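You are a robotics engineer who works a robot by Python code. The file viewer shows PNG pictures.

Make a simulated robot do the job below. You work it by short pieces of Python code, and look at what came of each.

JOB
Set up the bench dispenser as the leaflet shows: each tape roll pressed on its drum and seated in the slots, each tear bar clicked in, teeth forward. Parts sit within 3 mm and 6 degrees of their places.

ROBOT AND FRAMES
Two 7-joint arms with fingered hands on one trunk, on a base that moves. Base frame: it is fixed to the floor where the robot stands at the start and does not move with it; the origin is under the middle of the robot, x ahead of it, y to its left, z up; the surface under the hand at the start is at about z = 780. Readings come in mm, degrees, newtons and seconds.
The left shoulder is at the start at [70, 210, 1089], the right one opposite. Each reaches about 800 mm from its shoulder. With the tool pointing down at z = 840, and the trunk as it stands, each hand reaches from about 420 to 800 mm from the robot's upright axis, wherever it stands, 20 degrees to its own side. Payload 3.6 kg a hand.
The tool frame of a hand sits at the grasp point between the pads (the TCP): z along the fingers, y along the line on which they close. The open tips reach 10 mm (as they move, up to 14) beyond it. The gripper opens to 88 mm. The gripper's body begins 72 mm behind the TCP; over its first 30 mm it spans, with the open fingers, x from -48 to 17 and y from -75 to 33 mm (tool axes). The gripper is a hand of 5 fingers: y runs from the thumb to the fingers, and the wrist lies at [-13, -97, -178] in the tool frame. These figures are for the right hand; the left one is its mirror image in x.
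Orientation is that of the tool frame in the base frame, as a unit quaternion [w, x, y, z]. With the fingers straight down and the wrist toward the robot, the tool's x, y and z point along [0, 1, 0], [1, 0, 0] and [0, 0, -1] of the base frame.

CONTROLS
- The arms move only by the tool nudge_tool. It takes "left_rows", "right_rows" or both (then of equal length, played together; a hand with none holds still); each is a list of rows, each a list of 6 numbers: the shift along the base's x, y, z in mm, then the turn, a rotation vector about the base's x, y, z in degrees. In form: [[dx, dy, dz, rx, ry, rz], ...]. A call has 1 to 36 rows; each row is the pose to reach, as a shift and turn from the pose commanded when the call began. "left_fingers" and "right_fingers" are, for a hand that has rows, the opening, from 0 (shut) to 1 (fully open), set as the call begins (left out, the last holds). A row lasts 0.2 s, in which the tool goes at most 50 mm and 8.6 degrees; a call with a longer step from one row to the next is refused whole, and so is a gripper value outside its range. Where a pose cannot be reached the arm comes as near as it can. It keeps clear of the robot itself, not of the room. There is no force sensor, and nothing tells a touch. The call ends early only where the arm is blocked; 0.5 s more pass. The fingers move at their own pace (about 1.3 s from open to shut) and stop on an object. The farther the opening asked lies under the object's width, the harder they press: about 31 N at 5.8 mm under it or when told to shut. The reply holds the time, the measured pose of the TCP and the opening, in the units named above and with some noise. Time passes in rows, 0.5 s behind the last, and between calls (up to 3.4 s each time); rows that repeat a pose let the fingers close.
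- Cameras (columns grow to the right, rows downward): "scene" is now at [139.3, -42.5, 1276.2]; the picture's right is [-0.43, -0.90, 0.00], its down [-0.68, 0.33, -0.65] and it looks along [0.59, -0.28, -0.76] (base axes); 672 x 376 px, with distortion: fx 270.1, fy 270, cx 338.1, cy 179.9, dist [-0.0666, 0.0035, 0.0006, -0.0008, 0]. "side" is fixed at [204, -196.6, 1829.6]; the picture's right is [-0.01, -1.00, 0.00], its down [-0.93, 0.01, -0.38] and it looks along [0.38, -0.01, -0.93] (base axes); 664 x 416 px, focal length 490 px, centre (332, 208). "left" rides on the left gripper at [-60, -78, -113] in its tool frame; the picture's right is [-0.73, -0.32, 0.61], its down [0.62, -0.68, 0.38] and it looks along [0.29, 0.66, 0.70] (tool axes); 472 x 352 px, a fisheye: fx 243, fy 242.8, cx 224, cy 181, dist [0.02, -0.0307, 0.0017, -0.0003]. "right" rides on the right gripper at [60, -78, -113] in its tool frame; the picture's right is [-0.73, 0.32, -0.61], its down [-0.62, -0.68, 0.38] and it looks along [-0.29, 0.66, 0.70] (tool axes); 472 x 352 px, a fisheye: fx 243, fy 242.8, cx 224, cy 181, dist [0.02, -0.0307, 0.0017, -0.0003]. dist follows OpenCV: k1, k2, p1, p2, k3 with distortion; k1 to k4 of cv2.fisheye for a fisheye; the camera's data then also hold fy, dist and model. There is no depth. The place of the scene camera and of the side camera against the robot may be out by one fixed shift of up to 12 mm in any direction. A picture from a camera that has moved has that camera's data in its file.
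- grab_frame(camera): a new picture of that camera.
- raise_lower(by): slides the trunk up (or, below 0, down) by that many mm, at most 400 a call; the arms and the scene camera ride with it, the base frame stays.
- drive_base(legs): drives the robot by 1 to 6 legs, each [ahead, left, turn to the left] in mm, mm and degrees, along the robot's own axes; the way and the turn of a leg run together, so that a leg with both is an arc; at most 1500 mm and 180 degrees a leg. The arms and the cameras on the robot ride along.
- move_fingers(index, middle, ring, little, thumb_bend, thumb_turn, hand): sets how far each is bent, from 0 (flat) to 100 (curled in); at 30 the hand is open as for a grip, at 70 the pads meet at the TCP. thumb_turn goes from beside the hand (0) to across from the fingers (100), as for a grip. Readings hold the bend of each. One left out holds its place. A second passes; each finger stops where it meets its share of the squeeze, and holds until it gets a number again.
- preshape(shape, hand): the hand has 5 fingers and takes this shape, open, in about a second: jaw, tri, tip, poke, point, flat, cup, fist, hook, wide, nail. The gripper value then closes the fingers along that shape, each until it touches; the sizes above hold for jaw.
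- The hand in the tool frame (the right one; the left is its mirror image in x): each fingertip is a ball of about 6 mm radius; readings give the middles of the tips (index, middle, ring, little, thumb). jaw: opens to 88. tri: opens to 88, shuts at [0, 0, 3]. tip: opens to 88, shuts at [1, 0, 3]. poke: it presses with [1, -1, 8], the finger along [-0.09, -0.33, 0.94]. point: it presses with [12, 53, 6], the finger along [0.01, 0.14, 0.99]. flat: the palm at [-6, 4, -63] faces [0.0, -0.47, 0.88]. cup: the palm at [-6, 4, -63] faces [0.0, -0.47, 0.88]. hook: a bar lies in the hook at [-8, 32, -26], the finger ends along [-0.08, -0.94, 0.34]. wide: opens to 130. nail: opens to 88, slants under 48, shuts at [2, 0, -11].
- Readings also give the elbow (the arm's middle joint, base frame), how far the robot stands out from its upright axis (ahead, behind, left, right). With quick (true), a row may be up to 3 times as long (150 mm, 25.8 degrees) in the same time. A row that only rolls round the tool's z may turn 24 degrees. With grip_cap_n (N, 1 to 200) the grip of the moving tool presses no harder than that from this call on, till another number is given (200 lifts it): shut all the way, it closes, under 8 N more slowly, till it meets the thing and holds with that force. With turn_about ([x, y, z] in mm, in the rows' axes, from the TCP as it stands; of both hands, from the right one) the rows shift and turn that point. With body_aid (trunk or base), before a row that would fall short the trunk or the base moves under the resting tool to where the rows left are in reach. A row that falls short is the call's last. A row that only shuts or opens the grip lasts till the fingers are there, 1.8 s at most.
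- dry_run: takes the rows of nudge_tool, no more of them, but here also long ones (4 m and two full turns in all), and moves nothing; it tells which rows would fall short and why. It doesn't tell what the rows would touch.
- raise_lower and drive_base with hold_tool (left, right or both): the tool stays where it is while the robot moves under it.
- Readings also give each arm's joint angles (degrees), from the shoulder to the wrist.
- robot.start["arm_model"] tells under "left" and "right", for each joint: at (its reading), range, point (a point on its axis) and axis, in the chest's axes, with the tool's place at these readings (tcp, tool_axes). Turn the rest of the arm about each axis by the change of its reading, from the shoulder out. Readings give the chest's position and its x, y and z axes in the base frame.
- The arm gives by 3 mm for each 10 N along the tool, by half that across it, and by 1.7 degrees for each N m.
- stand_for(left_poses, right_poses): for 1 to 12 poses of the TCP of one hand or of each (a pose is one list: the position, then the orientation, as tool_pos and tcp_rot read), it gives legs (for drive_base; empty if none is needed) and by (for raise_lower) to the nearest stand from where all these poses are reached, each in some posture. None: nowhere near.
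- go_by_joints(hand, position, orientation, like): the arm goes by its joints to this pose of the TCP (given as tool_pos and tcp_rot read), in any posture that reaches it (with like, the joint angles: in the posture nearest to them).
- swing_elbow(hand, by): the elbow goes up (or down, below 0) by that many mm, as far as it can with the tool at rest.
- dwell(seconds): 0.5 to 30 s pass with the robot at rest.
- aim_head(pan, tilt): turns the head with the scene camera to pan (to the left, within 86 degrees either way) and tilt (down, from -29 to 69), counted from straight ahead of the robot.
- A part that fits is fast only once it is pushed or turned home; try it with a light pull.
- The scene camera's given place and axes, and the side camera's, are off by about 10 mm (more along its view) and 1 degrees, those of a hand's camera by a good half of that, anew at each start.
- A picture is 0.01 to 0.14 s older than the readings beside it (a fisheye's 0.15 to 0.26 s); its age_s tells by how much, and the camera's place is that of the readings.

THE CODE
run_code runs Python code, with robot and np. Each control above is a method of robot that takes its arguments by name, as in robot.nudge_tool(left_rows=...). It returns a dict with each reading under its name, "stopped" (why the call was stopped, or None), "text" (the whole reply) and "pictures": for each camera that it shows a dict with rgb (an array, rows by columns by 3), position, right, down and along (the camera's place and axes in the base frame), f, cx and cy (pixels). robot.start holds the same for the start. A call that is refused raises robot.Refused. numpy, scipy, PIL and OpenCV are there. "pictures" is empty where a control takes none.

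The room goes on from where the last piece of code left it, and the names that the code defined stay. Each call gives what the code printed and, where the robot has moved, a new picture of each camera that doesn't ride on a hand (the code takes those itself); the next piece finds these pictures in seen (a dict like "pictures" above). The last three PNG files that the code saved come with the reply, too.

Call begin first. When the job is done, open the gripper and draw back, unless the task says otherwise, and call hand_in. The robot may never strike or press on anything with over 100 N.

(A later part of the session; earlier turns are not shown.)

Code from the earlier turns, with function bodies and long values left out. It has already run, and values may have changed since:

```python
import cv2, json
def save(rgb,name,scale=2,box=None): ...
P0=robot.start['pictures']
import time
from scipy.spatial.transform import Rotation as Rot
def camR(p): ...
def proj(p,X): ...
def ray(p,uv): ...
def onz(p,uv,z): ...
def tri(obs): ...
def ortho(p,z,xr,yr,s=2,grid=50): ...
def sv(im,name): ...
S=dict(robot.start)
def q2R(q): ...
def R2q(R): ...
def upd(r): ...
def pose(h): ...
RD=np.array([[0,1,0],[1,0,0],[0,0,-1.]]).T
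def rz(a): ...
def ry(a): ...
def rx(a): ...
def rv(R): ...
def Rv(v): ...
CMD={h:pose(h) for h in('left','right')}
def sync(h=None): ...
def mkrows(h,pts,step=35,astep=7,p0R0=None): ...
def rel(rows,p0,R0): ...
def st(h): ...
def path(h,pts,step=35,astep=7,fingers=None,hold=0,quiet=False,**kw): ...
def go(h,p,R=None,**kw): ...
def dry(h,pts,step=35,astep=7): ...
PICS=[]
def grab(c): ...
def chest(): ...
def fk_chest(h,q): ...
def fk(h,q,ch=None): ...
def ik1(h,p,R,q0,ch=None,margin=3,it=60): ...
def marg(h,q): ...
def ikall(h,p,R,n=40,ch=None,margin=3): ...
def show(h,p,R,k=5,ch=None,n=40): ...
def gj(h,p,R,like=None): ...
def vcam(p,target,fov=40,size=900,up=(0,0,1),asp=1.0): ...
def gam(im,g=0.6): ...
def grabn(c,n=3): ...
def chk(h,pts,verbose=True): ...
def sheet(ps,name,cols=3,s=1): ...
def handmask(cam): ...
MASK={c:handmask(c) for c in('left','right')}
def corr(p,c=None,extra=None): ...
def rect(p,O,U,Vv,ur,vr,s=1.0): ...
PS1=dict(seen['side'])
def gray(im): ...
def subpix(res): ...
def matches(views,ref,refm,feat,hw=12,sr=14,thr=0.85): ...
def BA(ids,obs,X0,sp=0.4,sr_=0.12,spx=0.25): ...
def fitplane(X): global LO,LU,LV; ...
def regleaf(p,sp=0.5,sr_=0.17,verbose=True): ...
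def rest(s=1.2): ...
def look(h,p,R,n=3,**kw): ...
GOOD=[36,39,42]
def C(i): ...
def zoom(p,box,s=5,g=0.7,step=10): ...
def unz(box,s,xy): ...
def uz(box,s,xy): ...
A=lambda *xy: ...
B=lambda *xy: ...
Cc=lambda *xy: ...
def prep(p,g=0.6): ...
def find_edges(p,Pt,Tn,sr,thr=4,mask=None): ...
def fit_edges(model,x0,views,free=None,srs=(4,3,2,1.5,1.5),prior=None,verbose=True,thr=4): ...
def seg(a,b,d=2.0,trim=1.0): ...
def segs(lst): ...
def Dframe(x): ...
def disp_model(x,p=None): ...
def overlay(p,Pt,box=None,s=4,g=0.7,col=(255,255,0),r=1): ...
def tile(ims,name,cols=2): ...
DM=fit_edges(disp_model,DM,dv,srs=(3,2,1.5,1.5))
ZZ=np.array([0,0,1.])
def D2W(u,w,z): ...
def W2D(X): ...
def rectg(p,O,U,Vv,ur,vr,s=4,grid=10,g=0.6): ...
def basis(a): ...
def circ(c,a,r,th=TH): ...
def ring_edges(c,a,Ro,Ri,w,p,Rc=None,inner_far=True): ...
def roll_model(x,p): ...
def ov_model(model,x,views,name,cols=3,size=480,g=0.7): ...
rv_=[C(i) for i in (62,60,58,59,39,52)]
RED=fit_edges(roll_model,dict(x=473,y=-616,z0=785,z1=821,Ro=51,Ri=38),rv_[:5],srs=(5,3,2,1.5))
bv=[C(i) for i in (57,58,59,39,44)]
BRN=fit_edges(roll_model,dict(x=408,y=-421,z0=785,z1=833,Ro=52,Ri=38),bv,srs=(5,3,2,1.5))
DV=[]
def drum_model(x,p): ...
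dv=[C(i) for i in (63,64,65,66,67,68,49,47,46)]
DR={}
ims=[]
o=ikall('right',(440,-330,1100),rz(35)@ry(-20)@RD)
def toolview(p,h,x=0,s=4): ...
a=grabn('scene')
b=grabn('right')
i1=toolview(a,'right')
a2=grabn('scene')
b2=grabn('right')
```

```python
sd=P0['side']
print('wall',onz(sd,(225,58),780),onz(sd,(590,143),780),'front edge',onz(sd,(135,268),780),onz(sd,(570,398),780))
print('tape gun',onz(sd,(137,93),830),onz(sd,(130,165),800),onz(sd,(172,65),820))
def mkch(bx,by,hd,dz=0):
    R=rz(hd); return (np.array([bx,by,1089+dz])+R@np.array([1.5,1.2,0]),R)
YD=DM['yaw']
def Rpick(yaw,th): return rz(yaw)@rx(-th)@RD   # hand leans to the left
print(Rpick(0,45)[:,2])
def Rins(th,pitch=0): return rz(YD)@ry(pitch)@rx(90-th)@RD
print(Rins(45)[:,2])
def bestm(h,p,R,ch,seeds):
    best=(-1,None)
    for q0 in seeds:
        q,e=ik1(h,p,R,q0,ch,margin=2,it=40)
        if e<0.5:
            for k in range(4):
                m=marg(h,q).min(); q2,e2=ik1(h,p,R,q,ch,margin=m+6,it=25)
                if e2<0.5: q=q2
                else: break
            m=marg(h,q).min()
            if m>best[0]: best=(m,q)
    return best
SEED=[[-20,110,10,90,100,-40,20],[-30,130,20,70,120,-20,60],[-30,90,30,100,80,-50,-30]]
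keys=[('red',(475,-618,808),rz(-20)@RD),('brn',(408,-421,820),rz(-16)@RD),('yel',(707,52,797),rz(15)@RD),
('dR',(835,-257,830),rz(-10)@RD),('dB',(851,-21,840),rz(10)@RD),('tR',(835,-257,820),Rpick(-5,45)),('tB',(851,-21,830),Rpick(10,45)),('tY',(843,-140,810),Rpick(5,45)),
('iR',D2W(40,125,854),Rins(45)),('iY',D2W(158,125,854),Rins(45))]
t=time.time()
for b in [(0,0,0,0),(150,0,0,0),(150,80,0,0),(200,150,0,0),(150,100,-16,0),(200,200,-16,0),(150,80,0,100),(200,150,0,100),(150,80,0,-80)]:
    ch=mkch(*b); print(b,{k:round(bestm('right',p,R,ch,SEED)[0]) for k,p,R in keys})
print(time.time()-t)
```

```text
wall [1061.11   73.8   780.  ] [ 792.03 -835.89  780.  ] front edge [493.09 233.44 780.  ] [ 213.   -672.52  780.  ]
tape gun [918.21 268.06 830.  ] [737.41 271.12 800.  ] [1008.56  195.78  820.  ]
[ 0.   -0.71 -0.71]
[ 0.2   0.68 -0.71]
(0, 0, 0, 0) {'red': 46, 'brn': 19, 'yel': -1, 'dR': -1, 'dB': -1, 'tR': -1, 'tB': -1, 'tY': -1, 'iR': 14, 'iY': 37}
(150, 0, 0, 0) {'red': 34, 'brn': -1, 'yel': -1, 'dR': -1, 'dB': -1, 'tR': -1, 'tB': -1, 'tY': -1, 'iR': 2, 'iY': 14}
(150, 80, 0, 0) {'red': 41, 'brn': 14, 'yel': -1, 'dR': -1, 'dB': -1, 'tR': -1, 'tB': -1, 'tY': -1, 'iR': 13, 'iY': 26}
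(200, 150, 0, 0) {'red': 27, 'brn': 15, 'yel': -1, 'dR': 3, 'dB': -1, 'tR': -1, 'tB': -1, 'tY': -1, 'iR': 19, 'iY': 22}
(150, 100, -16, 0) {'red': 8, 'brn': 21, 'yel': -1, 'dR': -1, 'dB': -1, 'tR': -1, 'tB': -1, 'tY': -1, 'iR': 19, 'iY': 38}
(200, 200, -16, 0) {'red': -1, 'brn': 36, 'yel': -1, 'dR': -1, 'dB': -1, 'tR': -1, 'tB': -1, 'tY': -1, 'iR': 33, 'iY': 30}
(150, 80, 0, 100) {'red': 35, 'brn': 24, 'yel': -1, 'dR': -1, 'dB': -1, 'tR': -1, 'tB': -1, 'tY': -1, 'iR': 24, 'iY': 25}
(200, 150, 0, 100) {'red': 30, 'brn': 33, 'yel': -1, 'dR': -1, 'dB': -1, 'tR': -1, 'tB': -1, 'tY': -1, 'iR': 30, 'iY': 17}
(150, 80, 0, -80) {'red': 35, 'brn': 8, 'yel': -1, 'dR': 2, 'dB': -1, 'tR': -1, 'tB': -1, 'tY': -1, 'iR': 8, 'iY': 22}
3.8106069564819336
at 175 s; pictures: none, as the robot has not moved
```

```python
upd(robot.aim_head(pan=0,tilt=69)); rest()
a=grabn('scene'); save(gam(a['rgb'],0.5),'a.png',2)
b=look('left',(330,150,950),rz(-60)@ry(45)@RD)
if b: save(gam(b['rgb'],0.5),'b.png',2)
```

```text
left pos [331.7 151.  950.6] err [1.7 1.  0.6] rerr [-0.1  -0.23  0.18] gap 87.5 J [ 128.   35. -125.  128.  112.  -71.   19.] t 182.6
at 183 s; pictures: scene, side, a.png, b.png
```

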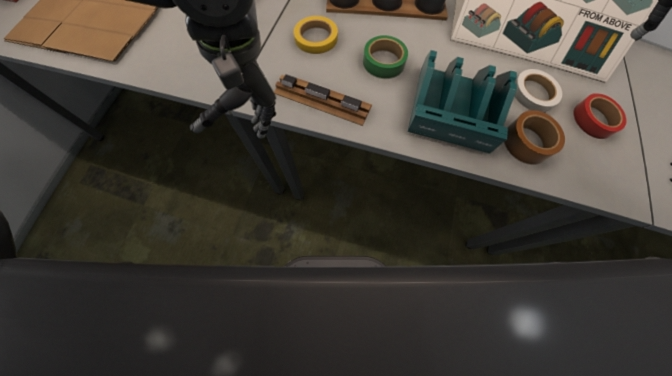

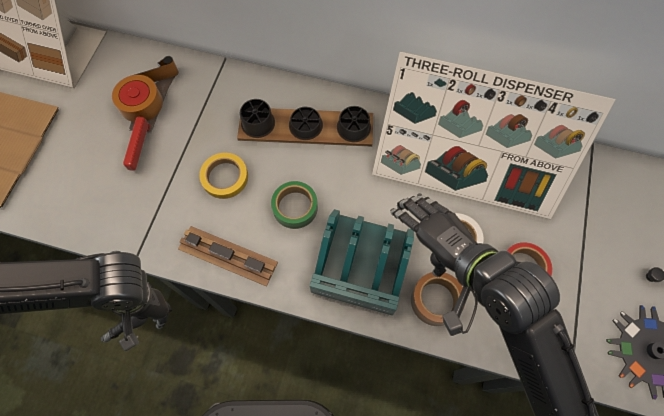

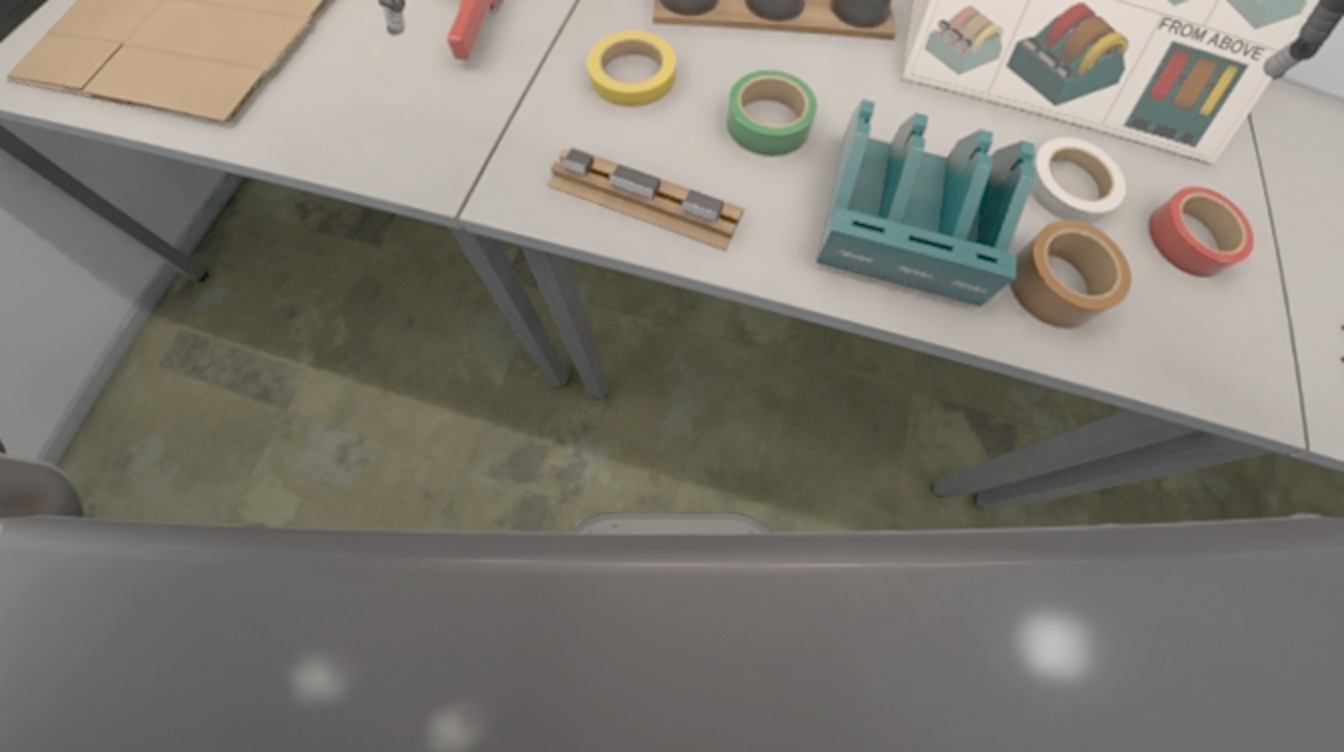

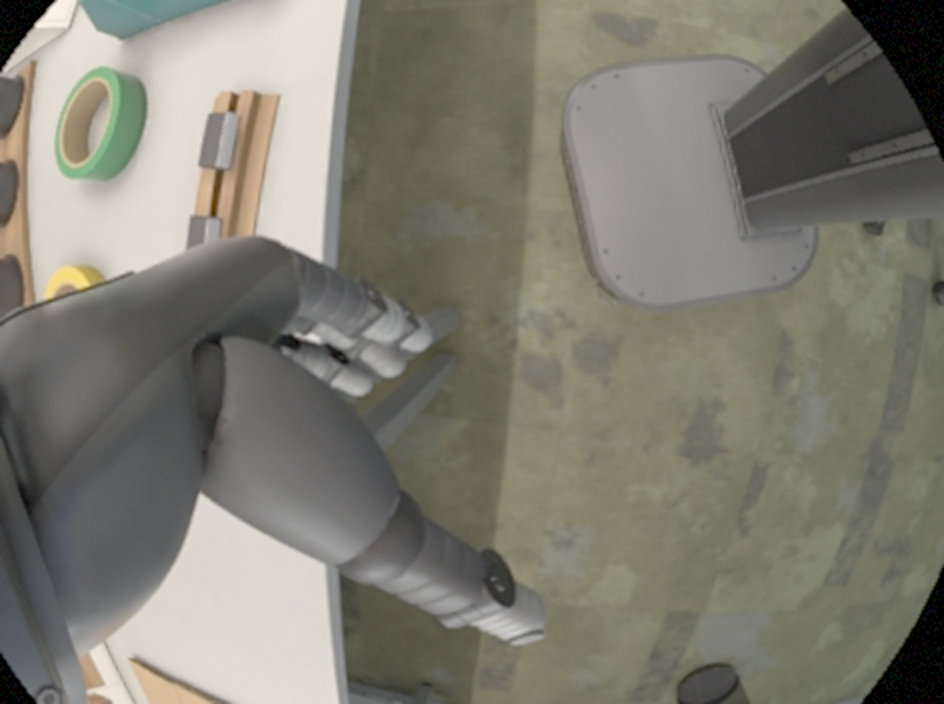

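```python
LEGS=np.array([onz(a,(u/2,v/2),0)[:2] for u,v in((560,385),(598,397),(938,492),(982,503))]); print(LEGS)
bb=corr(b); print('base top corners',[onz(bb,(u/2,v/2),z) for z in (150,) for u,v in((566,110),(600,280),(660,305),(700,58),(815,240))])
print('legs from left cam',onz(bb,(455/2,318/2),0),onz(bb,(452/2,360/2),0))
EN=np.array([0.955,-0.295]); 
def standok(bx,by,hd):
    d=402-EN@np.array([bx,by]); q=np.abs((LEGS-[bx,by])@rz(hd)[:2,:2])-(235-80)
    leg=(np.linalg.norm(np.maximum(q,0),axis=1)+np.minimum(q.max(1),0)-80-25).min(); return d,leg
def evalstand(b,keys,h='right',seeds=None):
    ch=mkch(*b); out={}
    for k,p,Rs in keys:
        best=(-1,None)
        for y,R in Rs:
            m,q=bestm(h,p,R,ch,seeds or SEED)
            if m>best[0]: best=(round(m),y)
        out[k]=best
    return out
Y=(-20,0,20,40)
keys=[('dR',(835,-257,830),[(y,rz(y)@RD) for y in Y]),('tR',(835,-257,820),[(y,Rpick(y,45)) for y in Y]),('dB',(851,-21,840),[(y,rz(y)@RD) for y in Y]),('tB',(851,-21,830),[(y,Rpick(y,45)) for y in Y])]
t=time.time()
for b_ in [(180,0,0,0),(180,0,20,0),(180,0,20,-100),(140,-120,25,-100),(200,60,25,-100),(200,60,40,-100),(160,-50,40,-100),(220,150,10,-100),(220,150,30,-100),(220,150,30,0)]:
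    print(b_,np.round(standok(*b_[:3])),evalstand(b_,keys))
print(time.time()-t)
```

```text
[[ 542.87  288.81]
 [ 511.69  192.36]
 [ 275.86 -616.43]
 [ 248.42 -719.37]]
base top corners [array([ 196.56, -181.34,  150.  ]), array([205.48, 152.  , 150.  ]), array([ 98.65, 218.28, 150.  ]), array([-104.23, -253.91,  150.  ]), array([-265.99,  141.21,  150.  ])]
legs from left cam [526.65 182.69   0.  ] [554.34 276.66   0.  ]
(180, 0, 0, 0) [230.  76.] {'dR': (-1, None), 'tR': (-1, None), 'dB': (-1, None), 'tB': (-1, None)}
(180, 0, 20, 0) [230. 117.] {'dR': (22, 0), 'tR': (11, 40), 'dB': (2, 40), 'tB': (-1, None)}
(180, 0, 20, -100) [230. 117.] {'dR': (36, 20), 'tR': (30, 40), 'dB': (9, 40), 'tB': (2, 40)}
(140, -120, 25, -100) [233. 209.] {'dR': (24, 40), 'tR': (19, 40), 'dB': (-1, None), 'tB': (-1, None)}
(200, 60, 25, -100) [229.  78.] {'dR': (38, 0), 'tR': (27, 40), 'dB': (25, 20), 'tB': (16, 40)}
(200, 60, 40, -100) [229.  64.] {'dR': (26, 40), 'tR': (21, 20), 'dB': (37, 40), 'tB': (18, 40)}
(160, -50, 40, -100) [234. 165.] {'dR': (36, 20), 'tR': (23, 40), 'dB': (28, 40), 'tB': (14, 40)}
(220, 150, 10, -100) [236.  35.] {'dR': (34, 0), 'tR': (39, 40), 'dB': (16, 20), 'tB': (10, 40)}
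(220, 150, 30, -100) [236.  14.] {'dR': (32, 0), 'tR': (26, 20), 'dB': (38, 40), 'tB': (17, 40)}
(220, 150, 30, 0) [236.  14.] {'dR': (38, 20), 'tR': (35, 20), 'dB': (40, 40), 'tB': (22, 40)}
5.576112985610962
at 183 s; pictures: none, as the robot has not moved
```

```python
def camtool(h):
    ps=[corr(PICS[i]) for i in GOOD if PICS[i]['cam']==h]
    ts=[p['tool'][1].T@(p['position']-p['tool'][0]) for p in ps]; Rs=Rot.from_matrix([p['tool'][1].T@camR(p).T for p in ps]).mean().as_matrix()
    return np.mean(ts,0),Rs
CT={h:camtool(h) for h in('left','right')}; print(CT)
def simcam(h,P,R):
    t,Rc=CT[h]; M=R@Rc; q={k:PICS[36][k] for k in('f','fy','cx','cy','dist','model')}
    q.update(position=P+R@t,right=M[:,0],down=M[:,1],along=M[:,2],cam=h); return q
def aimcam(h,cpos,target,pix=None,rolls=range(0,360,15),verbose=True,q0=None):
    pix=pix or ((320,150) if h=='left' else (130,170)); t,Rc=CT[h]
    d=ray(simcam(h,np.zeros(3),np.eye(3)),pix)[0]; a=np.array(target,float)-cpos; a/=np.linalg.norm(a)
    R0=Rot.align_vectors([a],[d])[0].as_matrix(); out=[]; q0=q0 if q0 is not None else S[h+'_joint angles']
    for r in rolls:
        R=Rv(a*r)@R0; P=np.array(cpos,float)-R@t
        m,q=bestm(h,P,R,None,[q0,[95,20,-95,90,70,-55,40] if h=='left' else SEED[0]])
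        if m>0: out.append((m,P,R,q))
    out.sort(key=lambda o:-o[0])
    if verbose:
        for m,P,R,q in out[:4]: print(round(m),P,'z',R[:,2],'y',R[:,1],np.round(q))
    return out
go('left',(480,150,1050),rz(-40)@RD)
go('right',(500,-300,1000),rz(10)@rx(35)@RD)
P,R=pose('right'); tg=P-R[:,2]*35
o=aimcam('left',tg+R[:,0]*260,tg)
```

```text
{'left': (array([ -57.63,  -75.61, -103.9 ]), array([[-0.72,  0.63,  0.29],
       [-0.32, -0.67,  0.67],
       [ 0.61,  0.39,  0.69]])), 'right': (array([  61.76,  -77.86, -121.54]), array([[-0.73, -0.62, -0.29],
       [ 0.32, -0.68,  0.66],
       [-0.61,  0.39,  0.69]]))}
["left joints allow a turn about the tool's z of: [80.0, -120.0]"]
left pos [ 477.9  153.2 1053.4] err [-2.1  3.2  3.4] rerr [-0.15  0.06  0.05] gap 87.5 J [ 133.   56. -119.  118.  102.  -51.   20.] t 184.7
["right joints allow a turn about the tool's z of: [110.0, -40.0]"]
right pos [ 500.6 -298.7 1000. ] err [0.6 1.3 0. ] rerr [ 0.11 -0.11 -0.17] gap 102.1 J [-32. 106.  26. 104. 134. -39.   5.] t 186.7
38 [ 451.31 -176.56 1055.59] z [-0.41 -0.85 -0.32] y [ 0.75 -0.11 -0.66] [ 112.   15. -107.   97.  116.  -28.  108.]
37 [ 436.94 -184.48 1063.17] z [-0.33 -0.92 -0.21] y [ 0.6  -0.03 -0.8 ] [ 97.  17. -87. 100.  95. -44. 134.]
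37 [ 485.71 -167.51 1051.33] z [-0.45 -0.69 -0.57] y [ 0.89 -0.32 -0.32] [ 97.  15. -88.  89. 100. -44.  79.]
37 [ 467.94 -170.77 1051.55] z [-0.45 -0.78 -0.44] y [ 0.85 -0.21 -0.49] [ 96.  17. -88.  93.  98. -44.  98.]
at 187 s; pictures: scene, side
```

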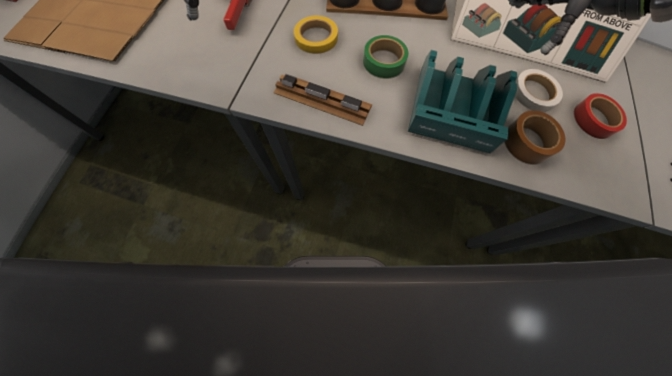

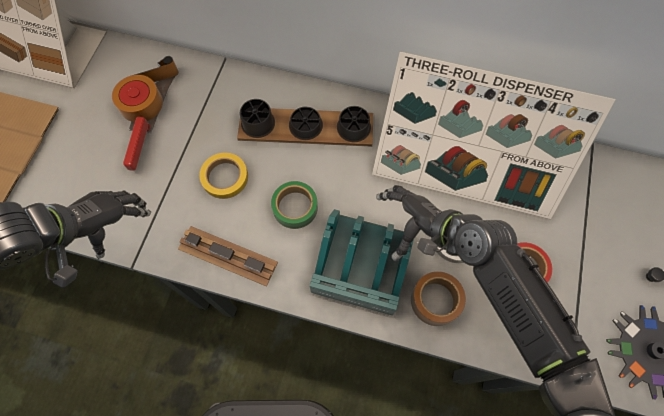

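```python
m,P,R,q=o[2]
a=look('left',P,R); i1=toolview(corr(a),'right',s=4)
P0r,R0r=CMD['right']
go('right',P0r,R0r@rz(-80)); rest()
a2=grabn('left'); Pr,Rr=pose('right')
i2=rectg(corr(a2),Pr,Rr[:,0],-Rr[:,2],(-110,110),(-30,150),4,g=0.5)
tile([i1,i2],'a.png')
```

```text
left pos [ 485.7 -165.5 1048.9] err [-0.01  2.01 -2.43] rerr [-0.01 -0.01  0.15] gap 87.5 J [ 114.   14. -110.   91.  125.  -28.   69.] t 190.8
['right hand out of reach, approached as far as the arm can: row 8 (row 8: joint 1, 5 at its end (1 is at the shoulder); short by 2.0 mm and 8.0 degrees)', "right joints allow a turn about the tool's z of: [160.0, 0.0]"]
right pos [ 498.  -301.3 1001.8] err [-2.  -1.3  1.8] rerr [ -3.72  19.23 -28.11] gap 102.1 J [-65. 107.  56.  87. 165. -61. -61.] t 193.3
at 195 s; pictures: scene, side, a.png
```

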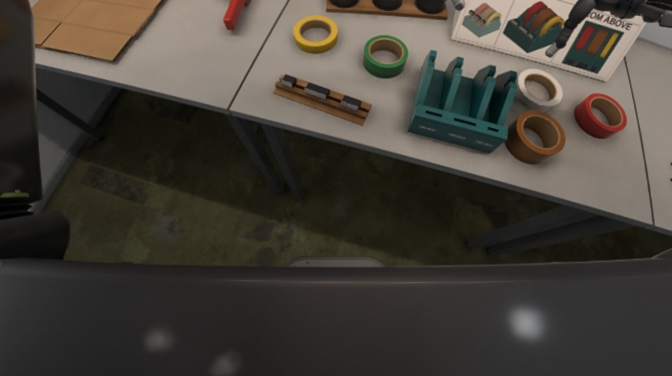

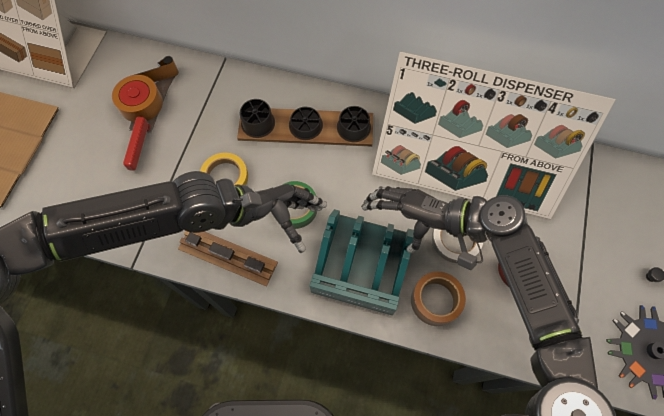

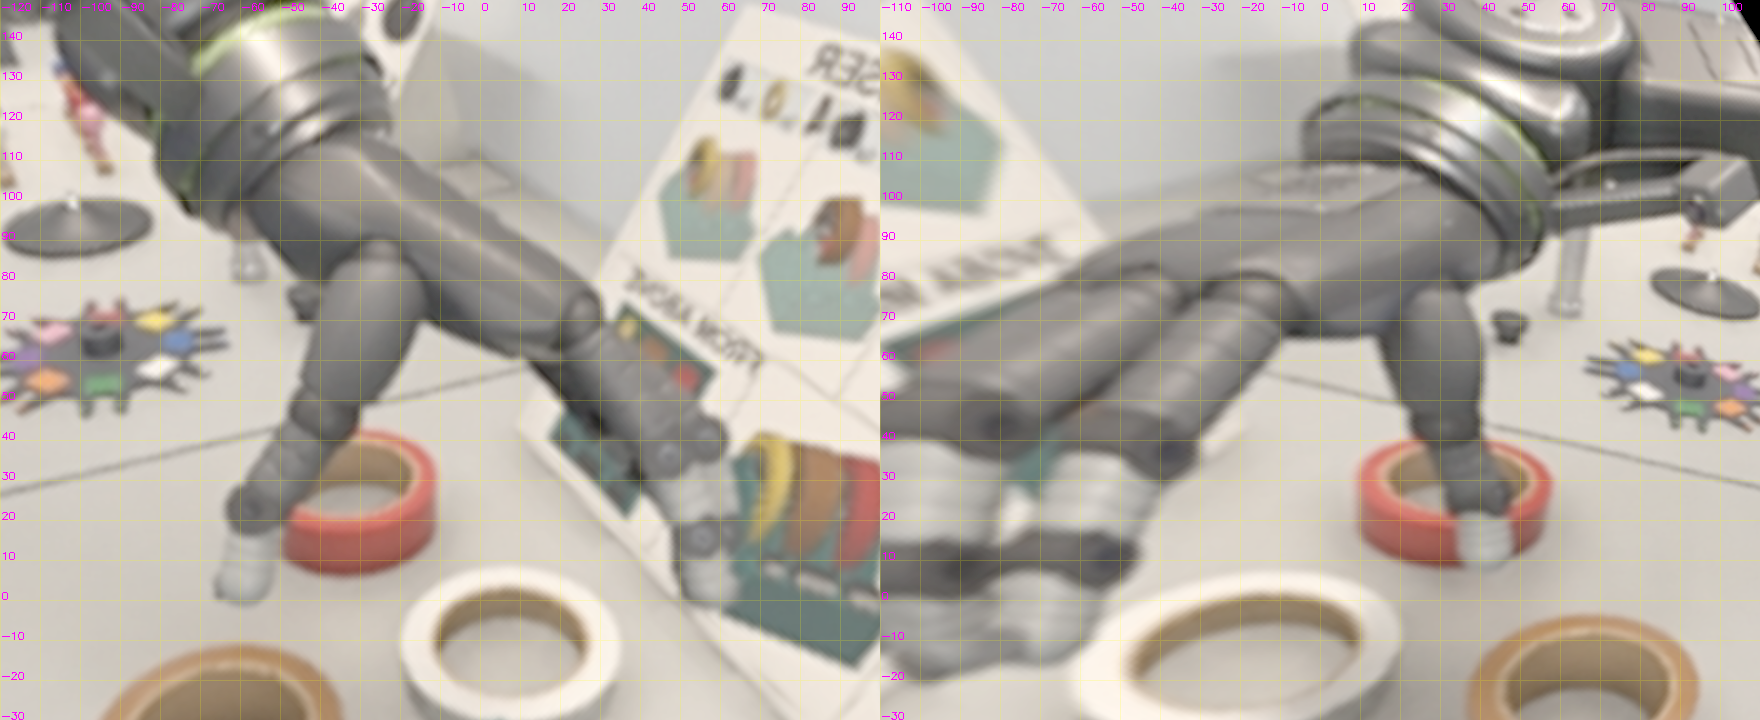

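```python
def path(h,pts,step=35,astep=7,fingers=None,hold=0,quiet=False,check=True,**kw):
    rows=mkrows(h,pts,step,astep); rows+= [rows[-1]]*hold
    if check and len(rows)<=36:
        t=robot.dry_run(**{h+'_rows':rel(rows,*CMD[h])})['text'].split('\n')[0]
        if 'fall short' in t: print('NOT RUN:',t); return False
    elif check and not chk(h,pts,False): print('NOT RUN'); chk(h,pts); return False
    ok=True
    while rows:
        ch,rows=rows[:36],rows[36:]
        a={h+'_rows':rel(ch,*CMD[h])}
        if fingers is not None: a[h+'_fingers']=float(fingers); fingers=None
        r=upd(robot.nudge_tool(**a,**kw)); CMD[h]=ch[-1]
        extra=[l for l in r['text'].split('\n') if not any(l.startswith(k) for k in ('time','left_','right_','trunk travel','robot x','stands','chest','head')) and 'joints allow' not in l]
        if extra: print(extra)
        if r['stopped'] or any('out of reach' in l for l in extra):
            print('STOPPED',r['stopped']); st(h); sync(h); ok=False; break
    if not quiet: st(h)
    return ok
def fine(h,p=None,R=None,tol=0.5,atol=0.3,n=4,quiet=False):
    p=CMD[h][0] if p is None else np.array(p,float); R=CMD[h][1] if R is None else R
    for i in range(n):
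        rest(0.8); P,Rm=pose(h); d=p-P; a=rv(R@Rm.T)
        if np.linalg.norm(d)<tol and np.linalg.norm(a)<atol: break
        if np.linalg.norm(d)>25 or np.linalg.norm(a)>8: print('fine: too far',d,a); sync(h); return False
        upd(robot.nudge_tool(**{h+'_rows':[[float(v) for v in np.r_[d,a]*0.9]]*2}))
    else: rest(0.8)
    CMD[h]=(p,R)
    if not quiet: st(h)
    return True
def must(ok):
    if not ok: raise RuntimeError('move failed')
sync('right')
must(go('right',(500,-330,1000),rz(0)@rx(10)@RD)); fine('right')
must(go('left',(440,180,1030),rz(-30)@RD))
upd(robot.aim_head(pan=-25,tilt=50))
show('right',(475,-618,808),rz(-20)@RD,4)
```

```text
right pos [ 501.9 -330.6 1000.2] err [ 1.9 -0.6  0.2] rerr [-0.1  -0.17  0.07] gap 102.1 J [-34. 104.  38. 114.  86. -52.  41.] t 196.9
right pos [ 499.3 -330.2 1000.1] err [-0.7 -0.2  0.1] rerr [-0.02  0.07  0.09] gap 102.1 J [-33. 104.  38. 115.  87. -53.  41.] t 203.1
left pos [ 440.8  181.3 1029.7] err [ 0.8  1.3 -0.3] rerr [-0.    0.    0.16] gap 87.5 J [ 138.   64. -124.  130.   90.  -54.   36.] t 206.0
right [ 475 -618  808] 38 solutions
   [ 73.  85. -97.  74.  86. -31.  15.] m 50 elbow [ 122. -513. 1096.]
   [ 73.  85. -96.  74.  86. -31.  15.] m 50 elbow [ 122. -513. 1096.]
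   [ 50.  85. -70.  74.  83. -33.  14.] m 48 elbow [ 118. -513. 1087.]
   [ 33.  84. -50.  74.  81. -35.  14.] m 46 elbow [ 115. -512. 1078.]
at 207 s; pictures: scene, side
```

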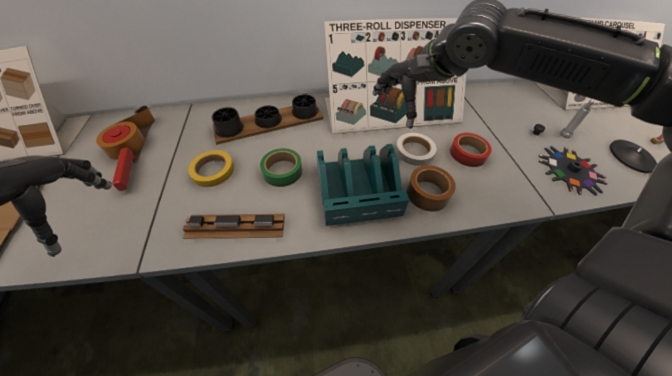

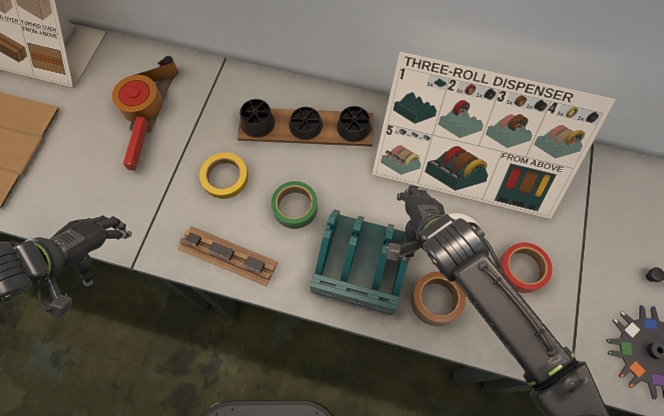

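```python
Rg=rz(-20)@RD; cR=np.array([RED['x'],RED['y'],0]); Pg=cR+4*Rg[:,0]+ZZ*796
must(go('right',Pg+ZZ*90,Rg,fingers=1.0)); must(go('right',Pg+ZZ*40,Rg,step=15)); fine('right')
a=grabn('right'); 
def nomask(p):
    q=dict(p); q['mask']=np.ones(p['rgb'].shape[:2],np.uint8); return q
x=fit_edges(roll_model,dict(RED,z0=780,z1=816),[corr(a)],free=['x','y'],srs=(3,2,1.5))
Pt,_,v=roll_model(x,corr(a)); sv(overlay(corr(a),Pt[v],(0,0,472,352),2),'a.png')
```

```text
right pos [ 476.8 -613.2  887.4] err [0.49 1.64 1.4 ] rerr [-0.07  0.09  0.05] gap 129.7 J [-33.  91.  23.  80.  83. -44.  15.] t 209.7
right pos [ 476.1 -614.9  836.3] err [-0.21 -0.06  0.3 ] rerr [-0.07  0.09  0.05] gap 129.7 J [-43.  96.  19.  78.  89. -31.  17.] t 211.0
right pos [ 476.2 -614.8  836.3] err [-0.11  0.04  0.3 ] rerr [-0.07  0.09  0.05] gap 129.7 J [-43.  96.  19.  78.  89. -31.  17.] t 211.8
{'x': 472.82, 'y': -620.16} n [9] med 0.284
at 212 s; pictures: scene, side, a.png
```

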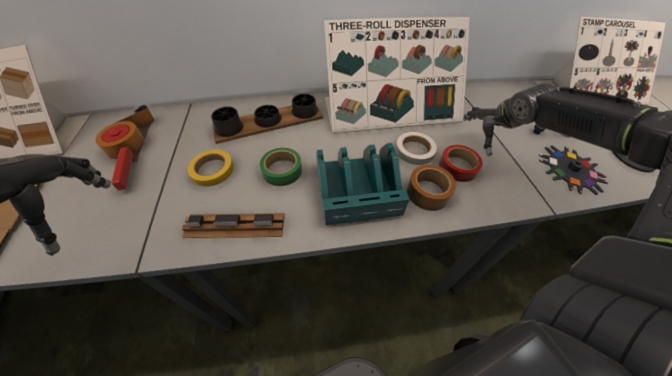

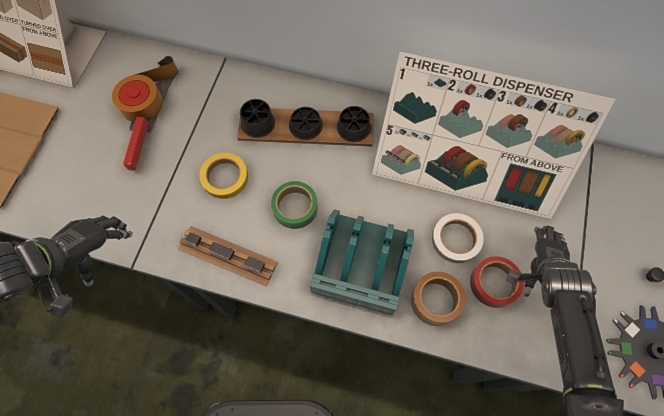

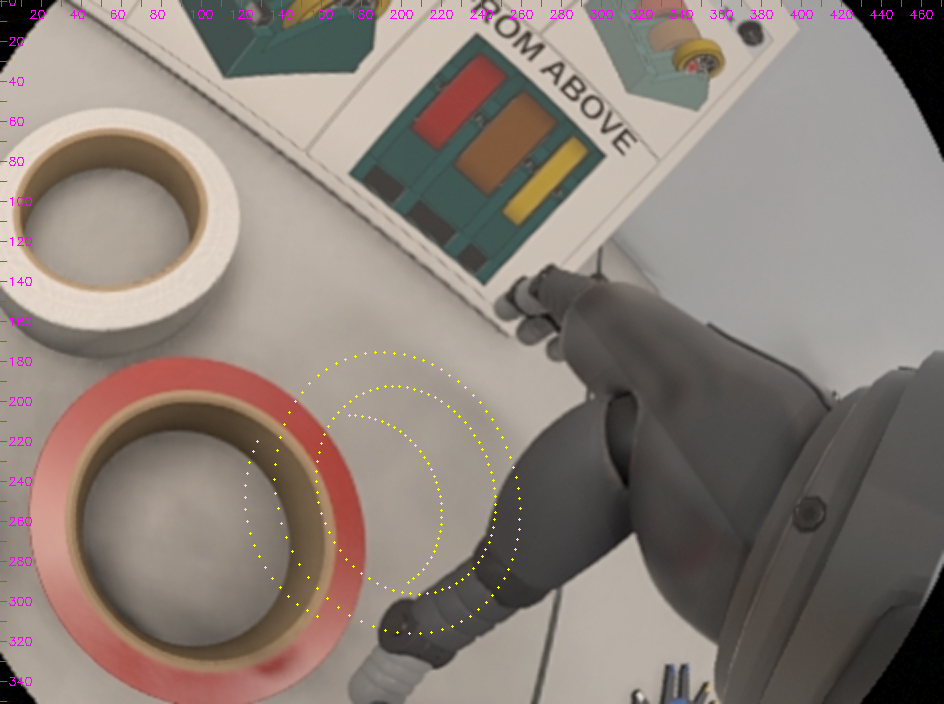

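```python
print(onz(corr(a),(98,262),816))
c0=onz(corr(a),(100,268),816)
x=fit_edges(roll_model,dict(RED,x=c0[0],y=c0[1],z0=780,z1=816),[corr(a)],free=['x','y'],srs=(8,5,3,2,1.5))
sv(zoom(a,(160,0,400,160),5),'c.png')
must(go('right',Pg+ZZ*100,Rg,step=20))
b=look('right',(470,-590,920),rz(-10)@RD)
x=fit_edges(roll_model,x,[corr(a),corr(b)],free=['x','y','z1','z0'],srs=(3,2,1.5)); RED2=x
Pt,_,v=roll_model(x,corr(b)); Pb,_,vb=roll_model(BRN,corr(b)); sv(overlay(corr(b),np.vstack([Pt[v],Pb[vb]]),(0,0,472,352),2),'a.png')
s2=grabn('side'); d=np.abs(s2['rgb'].astype(int)-PS1['rgb'].astype(int)).max(2); save(np.clip(d*4,0,255).astype(np.uint8),'b.png',1.5)
```

```text
[ 442.52 -548.71  816.  ]
{'x': 442.3, 'y': -551.47} n [188] med 0.522
right pos [ 475.6 -615.   896.2] err [-0.71 -0.16  0.2 ] rerr [-0.09 -0.07  0.05] gap 129.7 J [-30.  89.  24.  81.  81. -48.  15.] t 213.1
right pos [ 468.8 -591.4  920.2] err [-1.2 -1.4  0.2] rerr [-0.15  0.18 -0.14] gap 129.7 J [-26.  84.  30.  85.  83. -56.   3.] t 215.5
{'x': 442.41, 'y': -551.52, 'z1': 814.32, 'z0': 780.53} n [190, 96] med 0.341
at 215 s; pictures: scene, side, c.png, a.png, b.png
```

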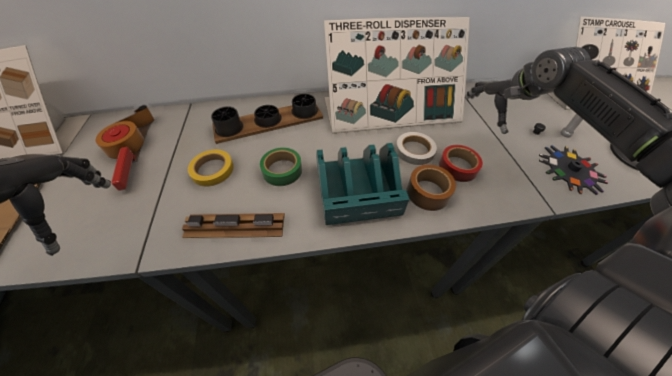

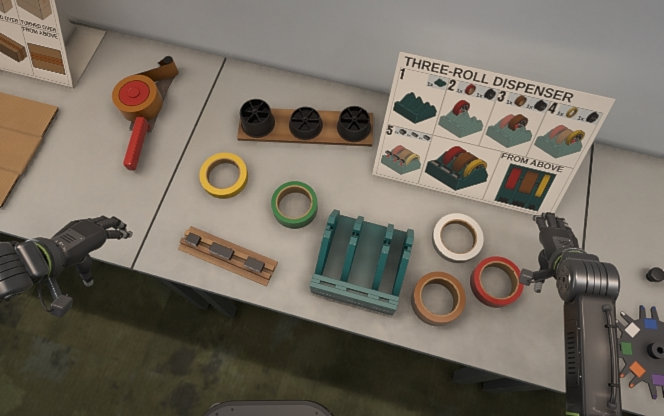

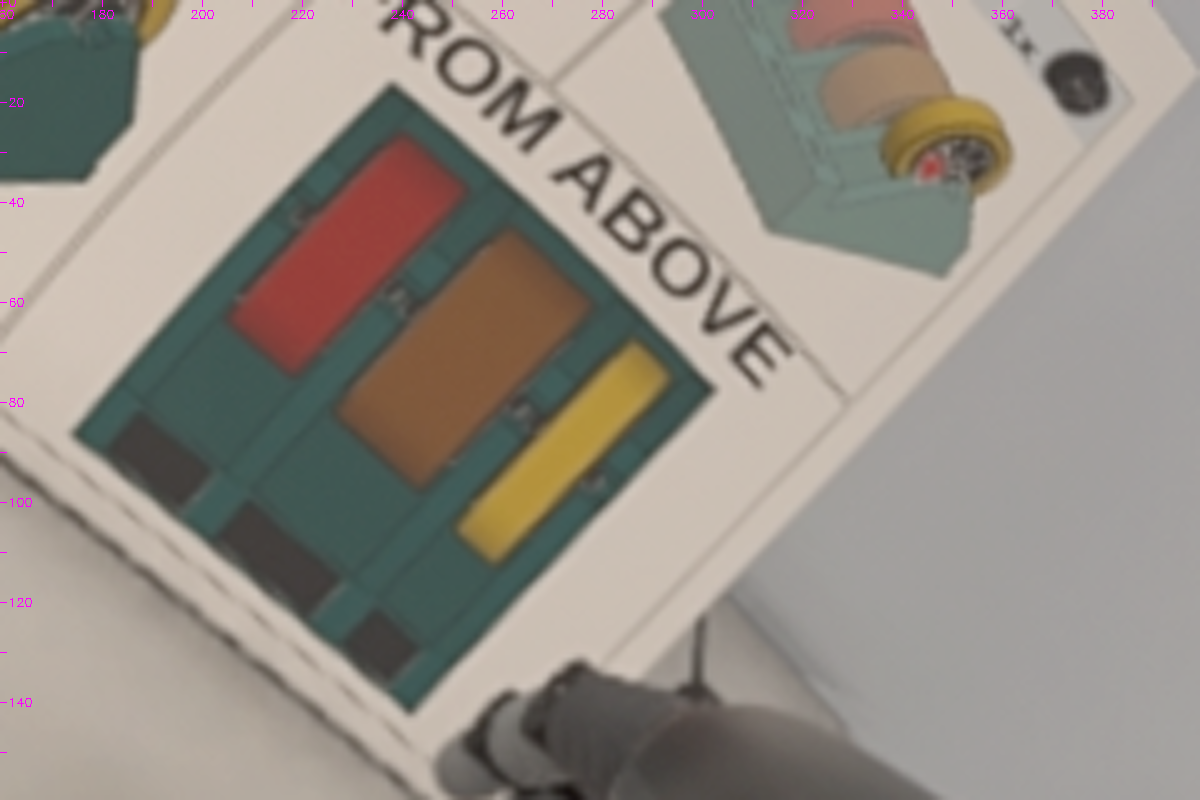

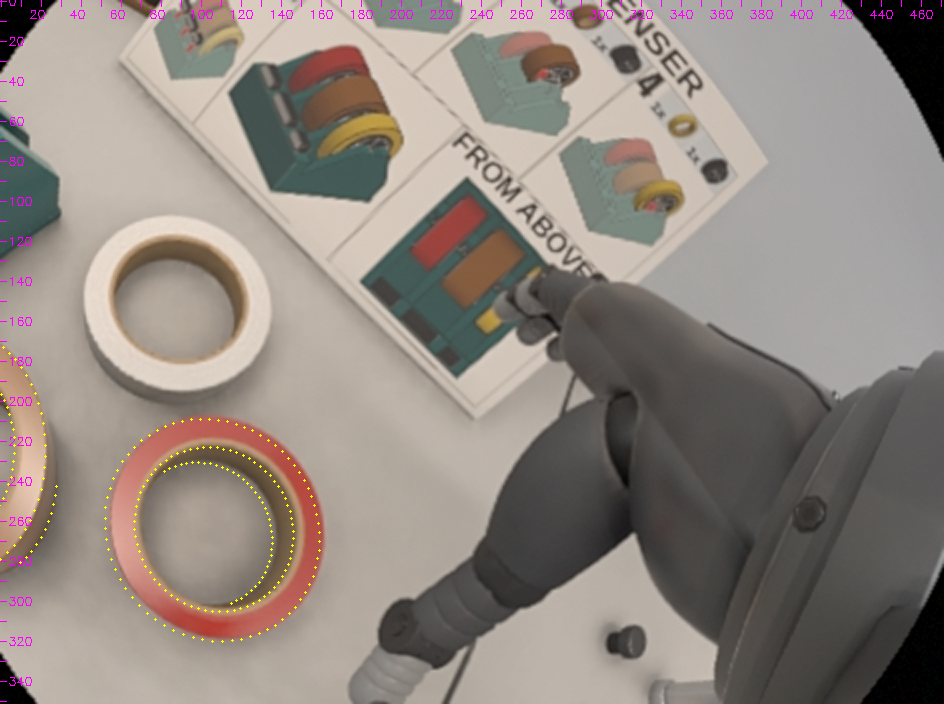

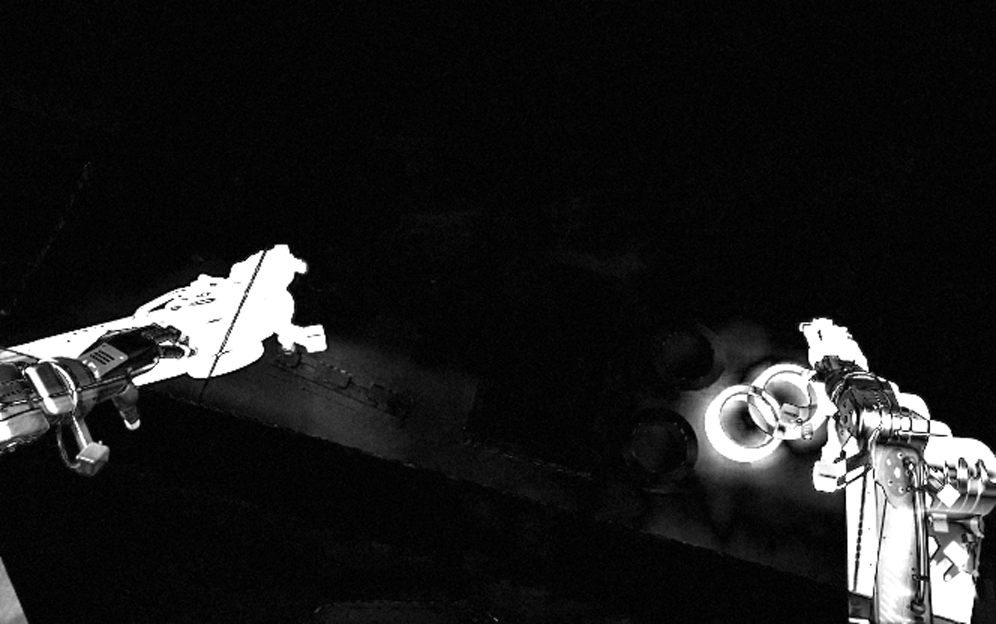

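```python
def handmask_wide(cam='right'):
    m=MASK[cam].copy(); u,v=np.meshgrid(np.arange(472),np.arange(352)); m[:]=1; m[np.hypot(u-224,v-181)>255]=0; m[:3]=0;m[-3:]=0;m[:,:3]=0;m[:,-3:]=0
    poly=np.array([(228,160),(245,130),(300,130),(360,155),(420,188),(472,168),(472,352),(350,352),(335,325),(312,268),(230,335),(210,352),(165,352),(168,315),(190,285),(228,262),(255,218),(275,195),(240,190)],np.int32)
    cv2.fillPoly(m,[poly],0); return m
MW=handmask_wide()
def gw(n=3):
    p=grabn('right',n); p['mask']=MW; return corr(p)
Rg=rz(-25)@RD; cR=np.array([RED2['x'],RED2['y'],0]); Pg=cR+4*Rg[:,0]+ZZ*796
must(go('right',Pg+ZZ*80,Rg)); must(go('right',Pg+ZZ*40,Rg,step=15)); fine('right')
a=gw(); x=fit_edges(roll_model,dict(RED2,z0=780,z1=815.5),[a],free=['x','y'],srs=(4,3,2,1.5))
Pt,_,v=roll_model(x,a); sv(overlay(a,Pt[v],(0,0,472,352),2),'a.png')
```

```text
right pos [ 441.2 -548.2  876.7] err [-2.91 -0.31  0.7 ] rerr [-0.45 -0.15  0.09] gap 129.7 J [-31.  74.  33. 103.  57. -61.  33.] t 216.6
right pos [ 442.6 -548.2  837.5] err [-1.51 -0.31  1.5 ] rerr [-0.35 -0.09  0.25] gap 129.7 J [-33.  75.  27. 101.  55. -54.  37.] t 217.8
right pos [ 444.2 -549.4  836.1] err [ 0.09 -1.51  0.1 ] rerr [ 0.02 -0.67 -0.32] gap 129.7 J [-32.  76.  26. 101.  55. -53.  38.] t 224.1
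{'x': 443.55, 'y': -552.37} n [134] med 0.426
at 224 s; pictures: scene, side, a.png
```

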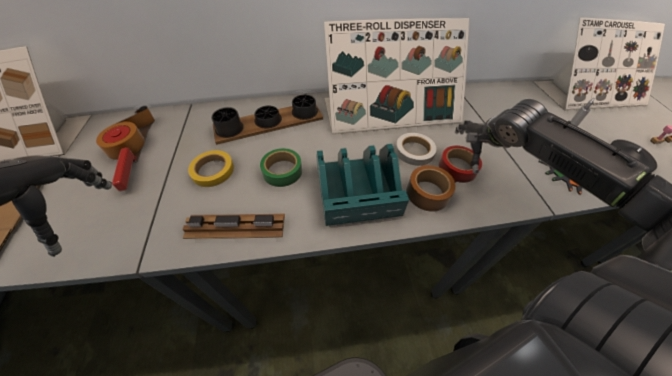

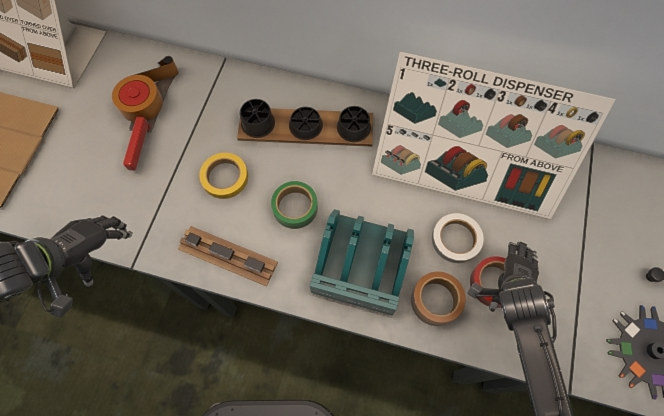

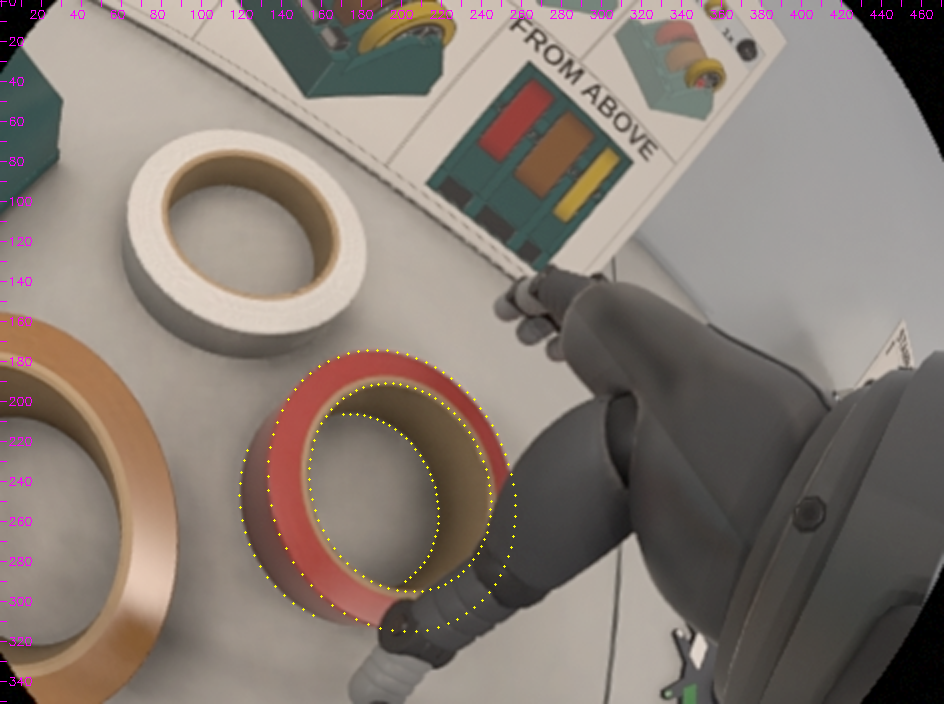

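```python
def hand(h): print(h,'gap',S[h+'_finger_gap'],'bend',S[h+'_bend'],'tips',S[h+'_fingertips'])
def grip(h,v,rows=6,**kw):
    r=upd(robot.nudge_tool(**{h+'_rows':[[0]*6]*rows,h+'_fingers':float(v)},**kw)); 
    if r['stopped']: print('STOPPED',r['stopped'])
    hand(h); return r
Pg=np.array([x['x'],x['y'],0])+4*Rg[:,0]+ZZ*796
must(go('right',Pg,Rg,step=10)); rest(0.8); st('right')
r=grip('right',0.0,8); st('right')
must(go('right',Pg+ZZ*30,Rg,step=8)); rest(); hand('right')
a=gw(); save(a['rgb'],'a.png',2)
```

```text
right pos [ 446.2 -547.5  797.9] err [0.96 1.25 1.9 ] rerr [ 0.32 -0.07 -0.16] gap 129.7 J [-29.  80.  13.  97.  54. -44.  43.] t 225.8
right pos [ 446.  -547.8  797.9] err [0.76 0.95 1.9 ] rerr [ 0.41 -0.01 -0.16] gap 129.3 J [-30.  80.  13.  97.  54. -44.  43.] t 226.6
right gap 105.4 bend [24.0, 27.0, 28.0, 32.0, 0.0, 100.0] tips [[5.4, 57.4, -3.1], [-9.1, 54.8, 0.7], [-22.6, 53.2, -1.9], [-37.1, 48.1, -16.3], [1.5, -61.2, -4.0]]
right pos [ 446.  -550.3  799.8] err [ 0.76 -1.55  3.8 ] rerr [ 0.05 -0.51 -0.32] gap 105.4 J [-30.  79.  14.  97.  53. -44.  44.] t 229.5
right pos [ 445.7 -550.   825.5] err [ 0.46 -1.25 -0.5 ] rerr [ 0.18 -0.29 -0.32] gap 99.3 J [-32.  77.  23.  99.  55. -50.  39.] t 231.0
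right gap 98.9 bend [29.0, 28.0, 30.0, 32.0, 6.0, 96.0] tips [[6.8, 53.3, -0.4], [-9.2, 52.5, 2.2], [-22.6, 50.8, -0.5], [-37.1, 48.1, -16.3], [2.3, -59.4, -2.6]]
at 232 s; pictures: scene, side, a.png
```

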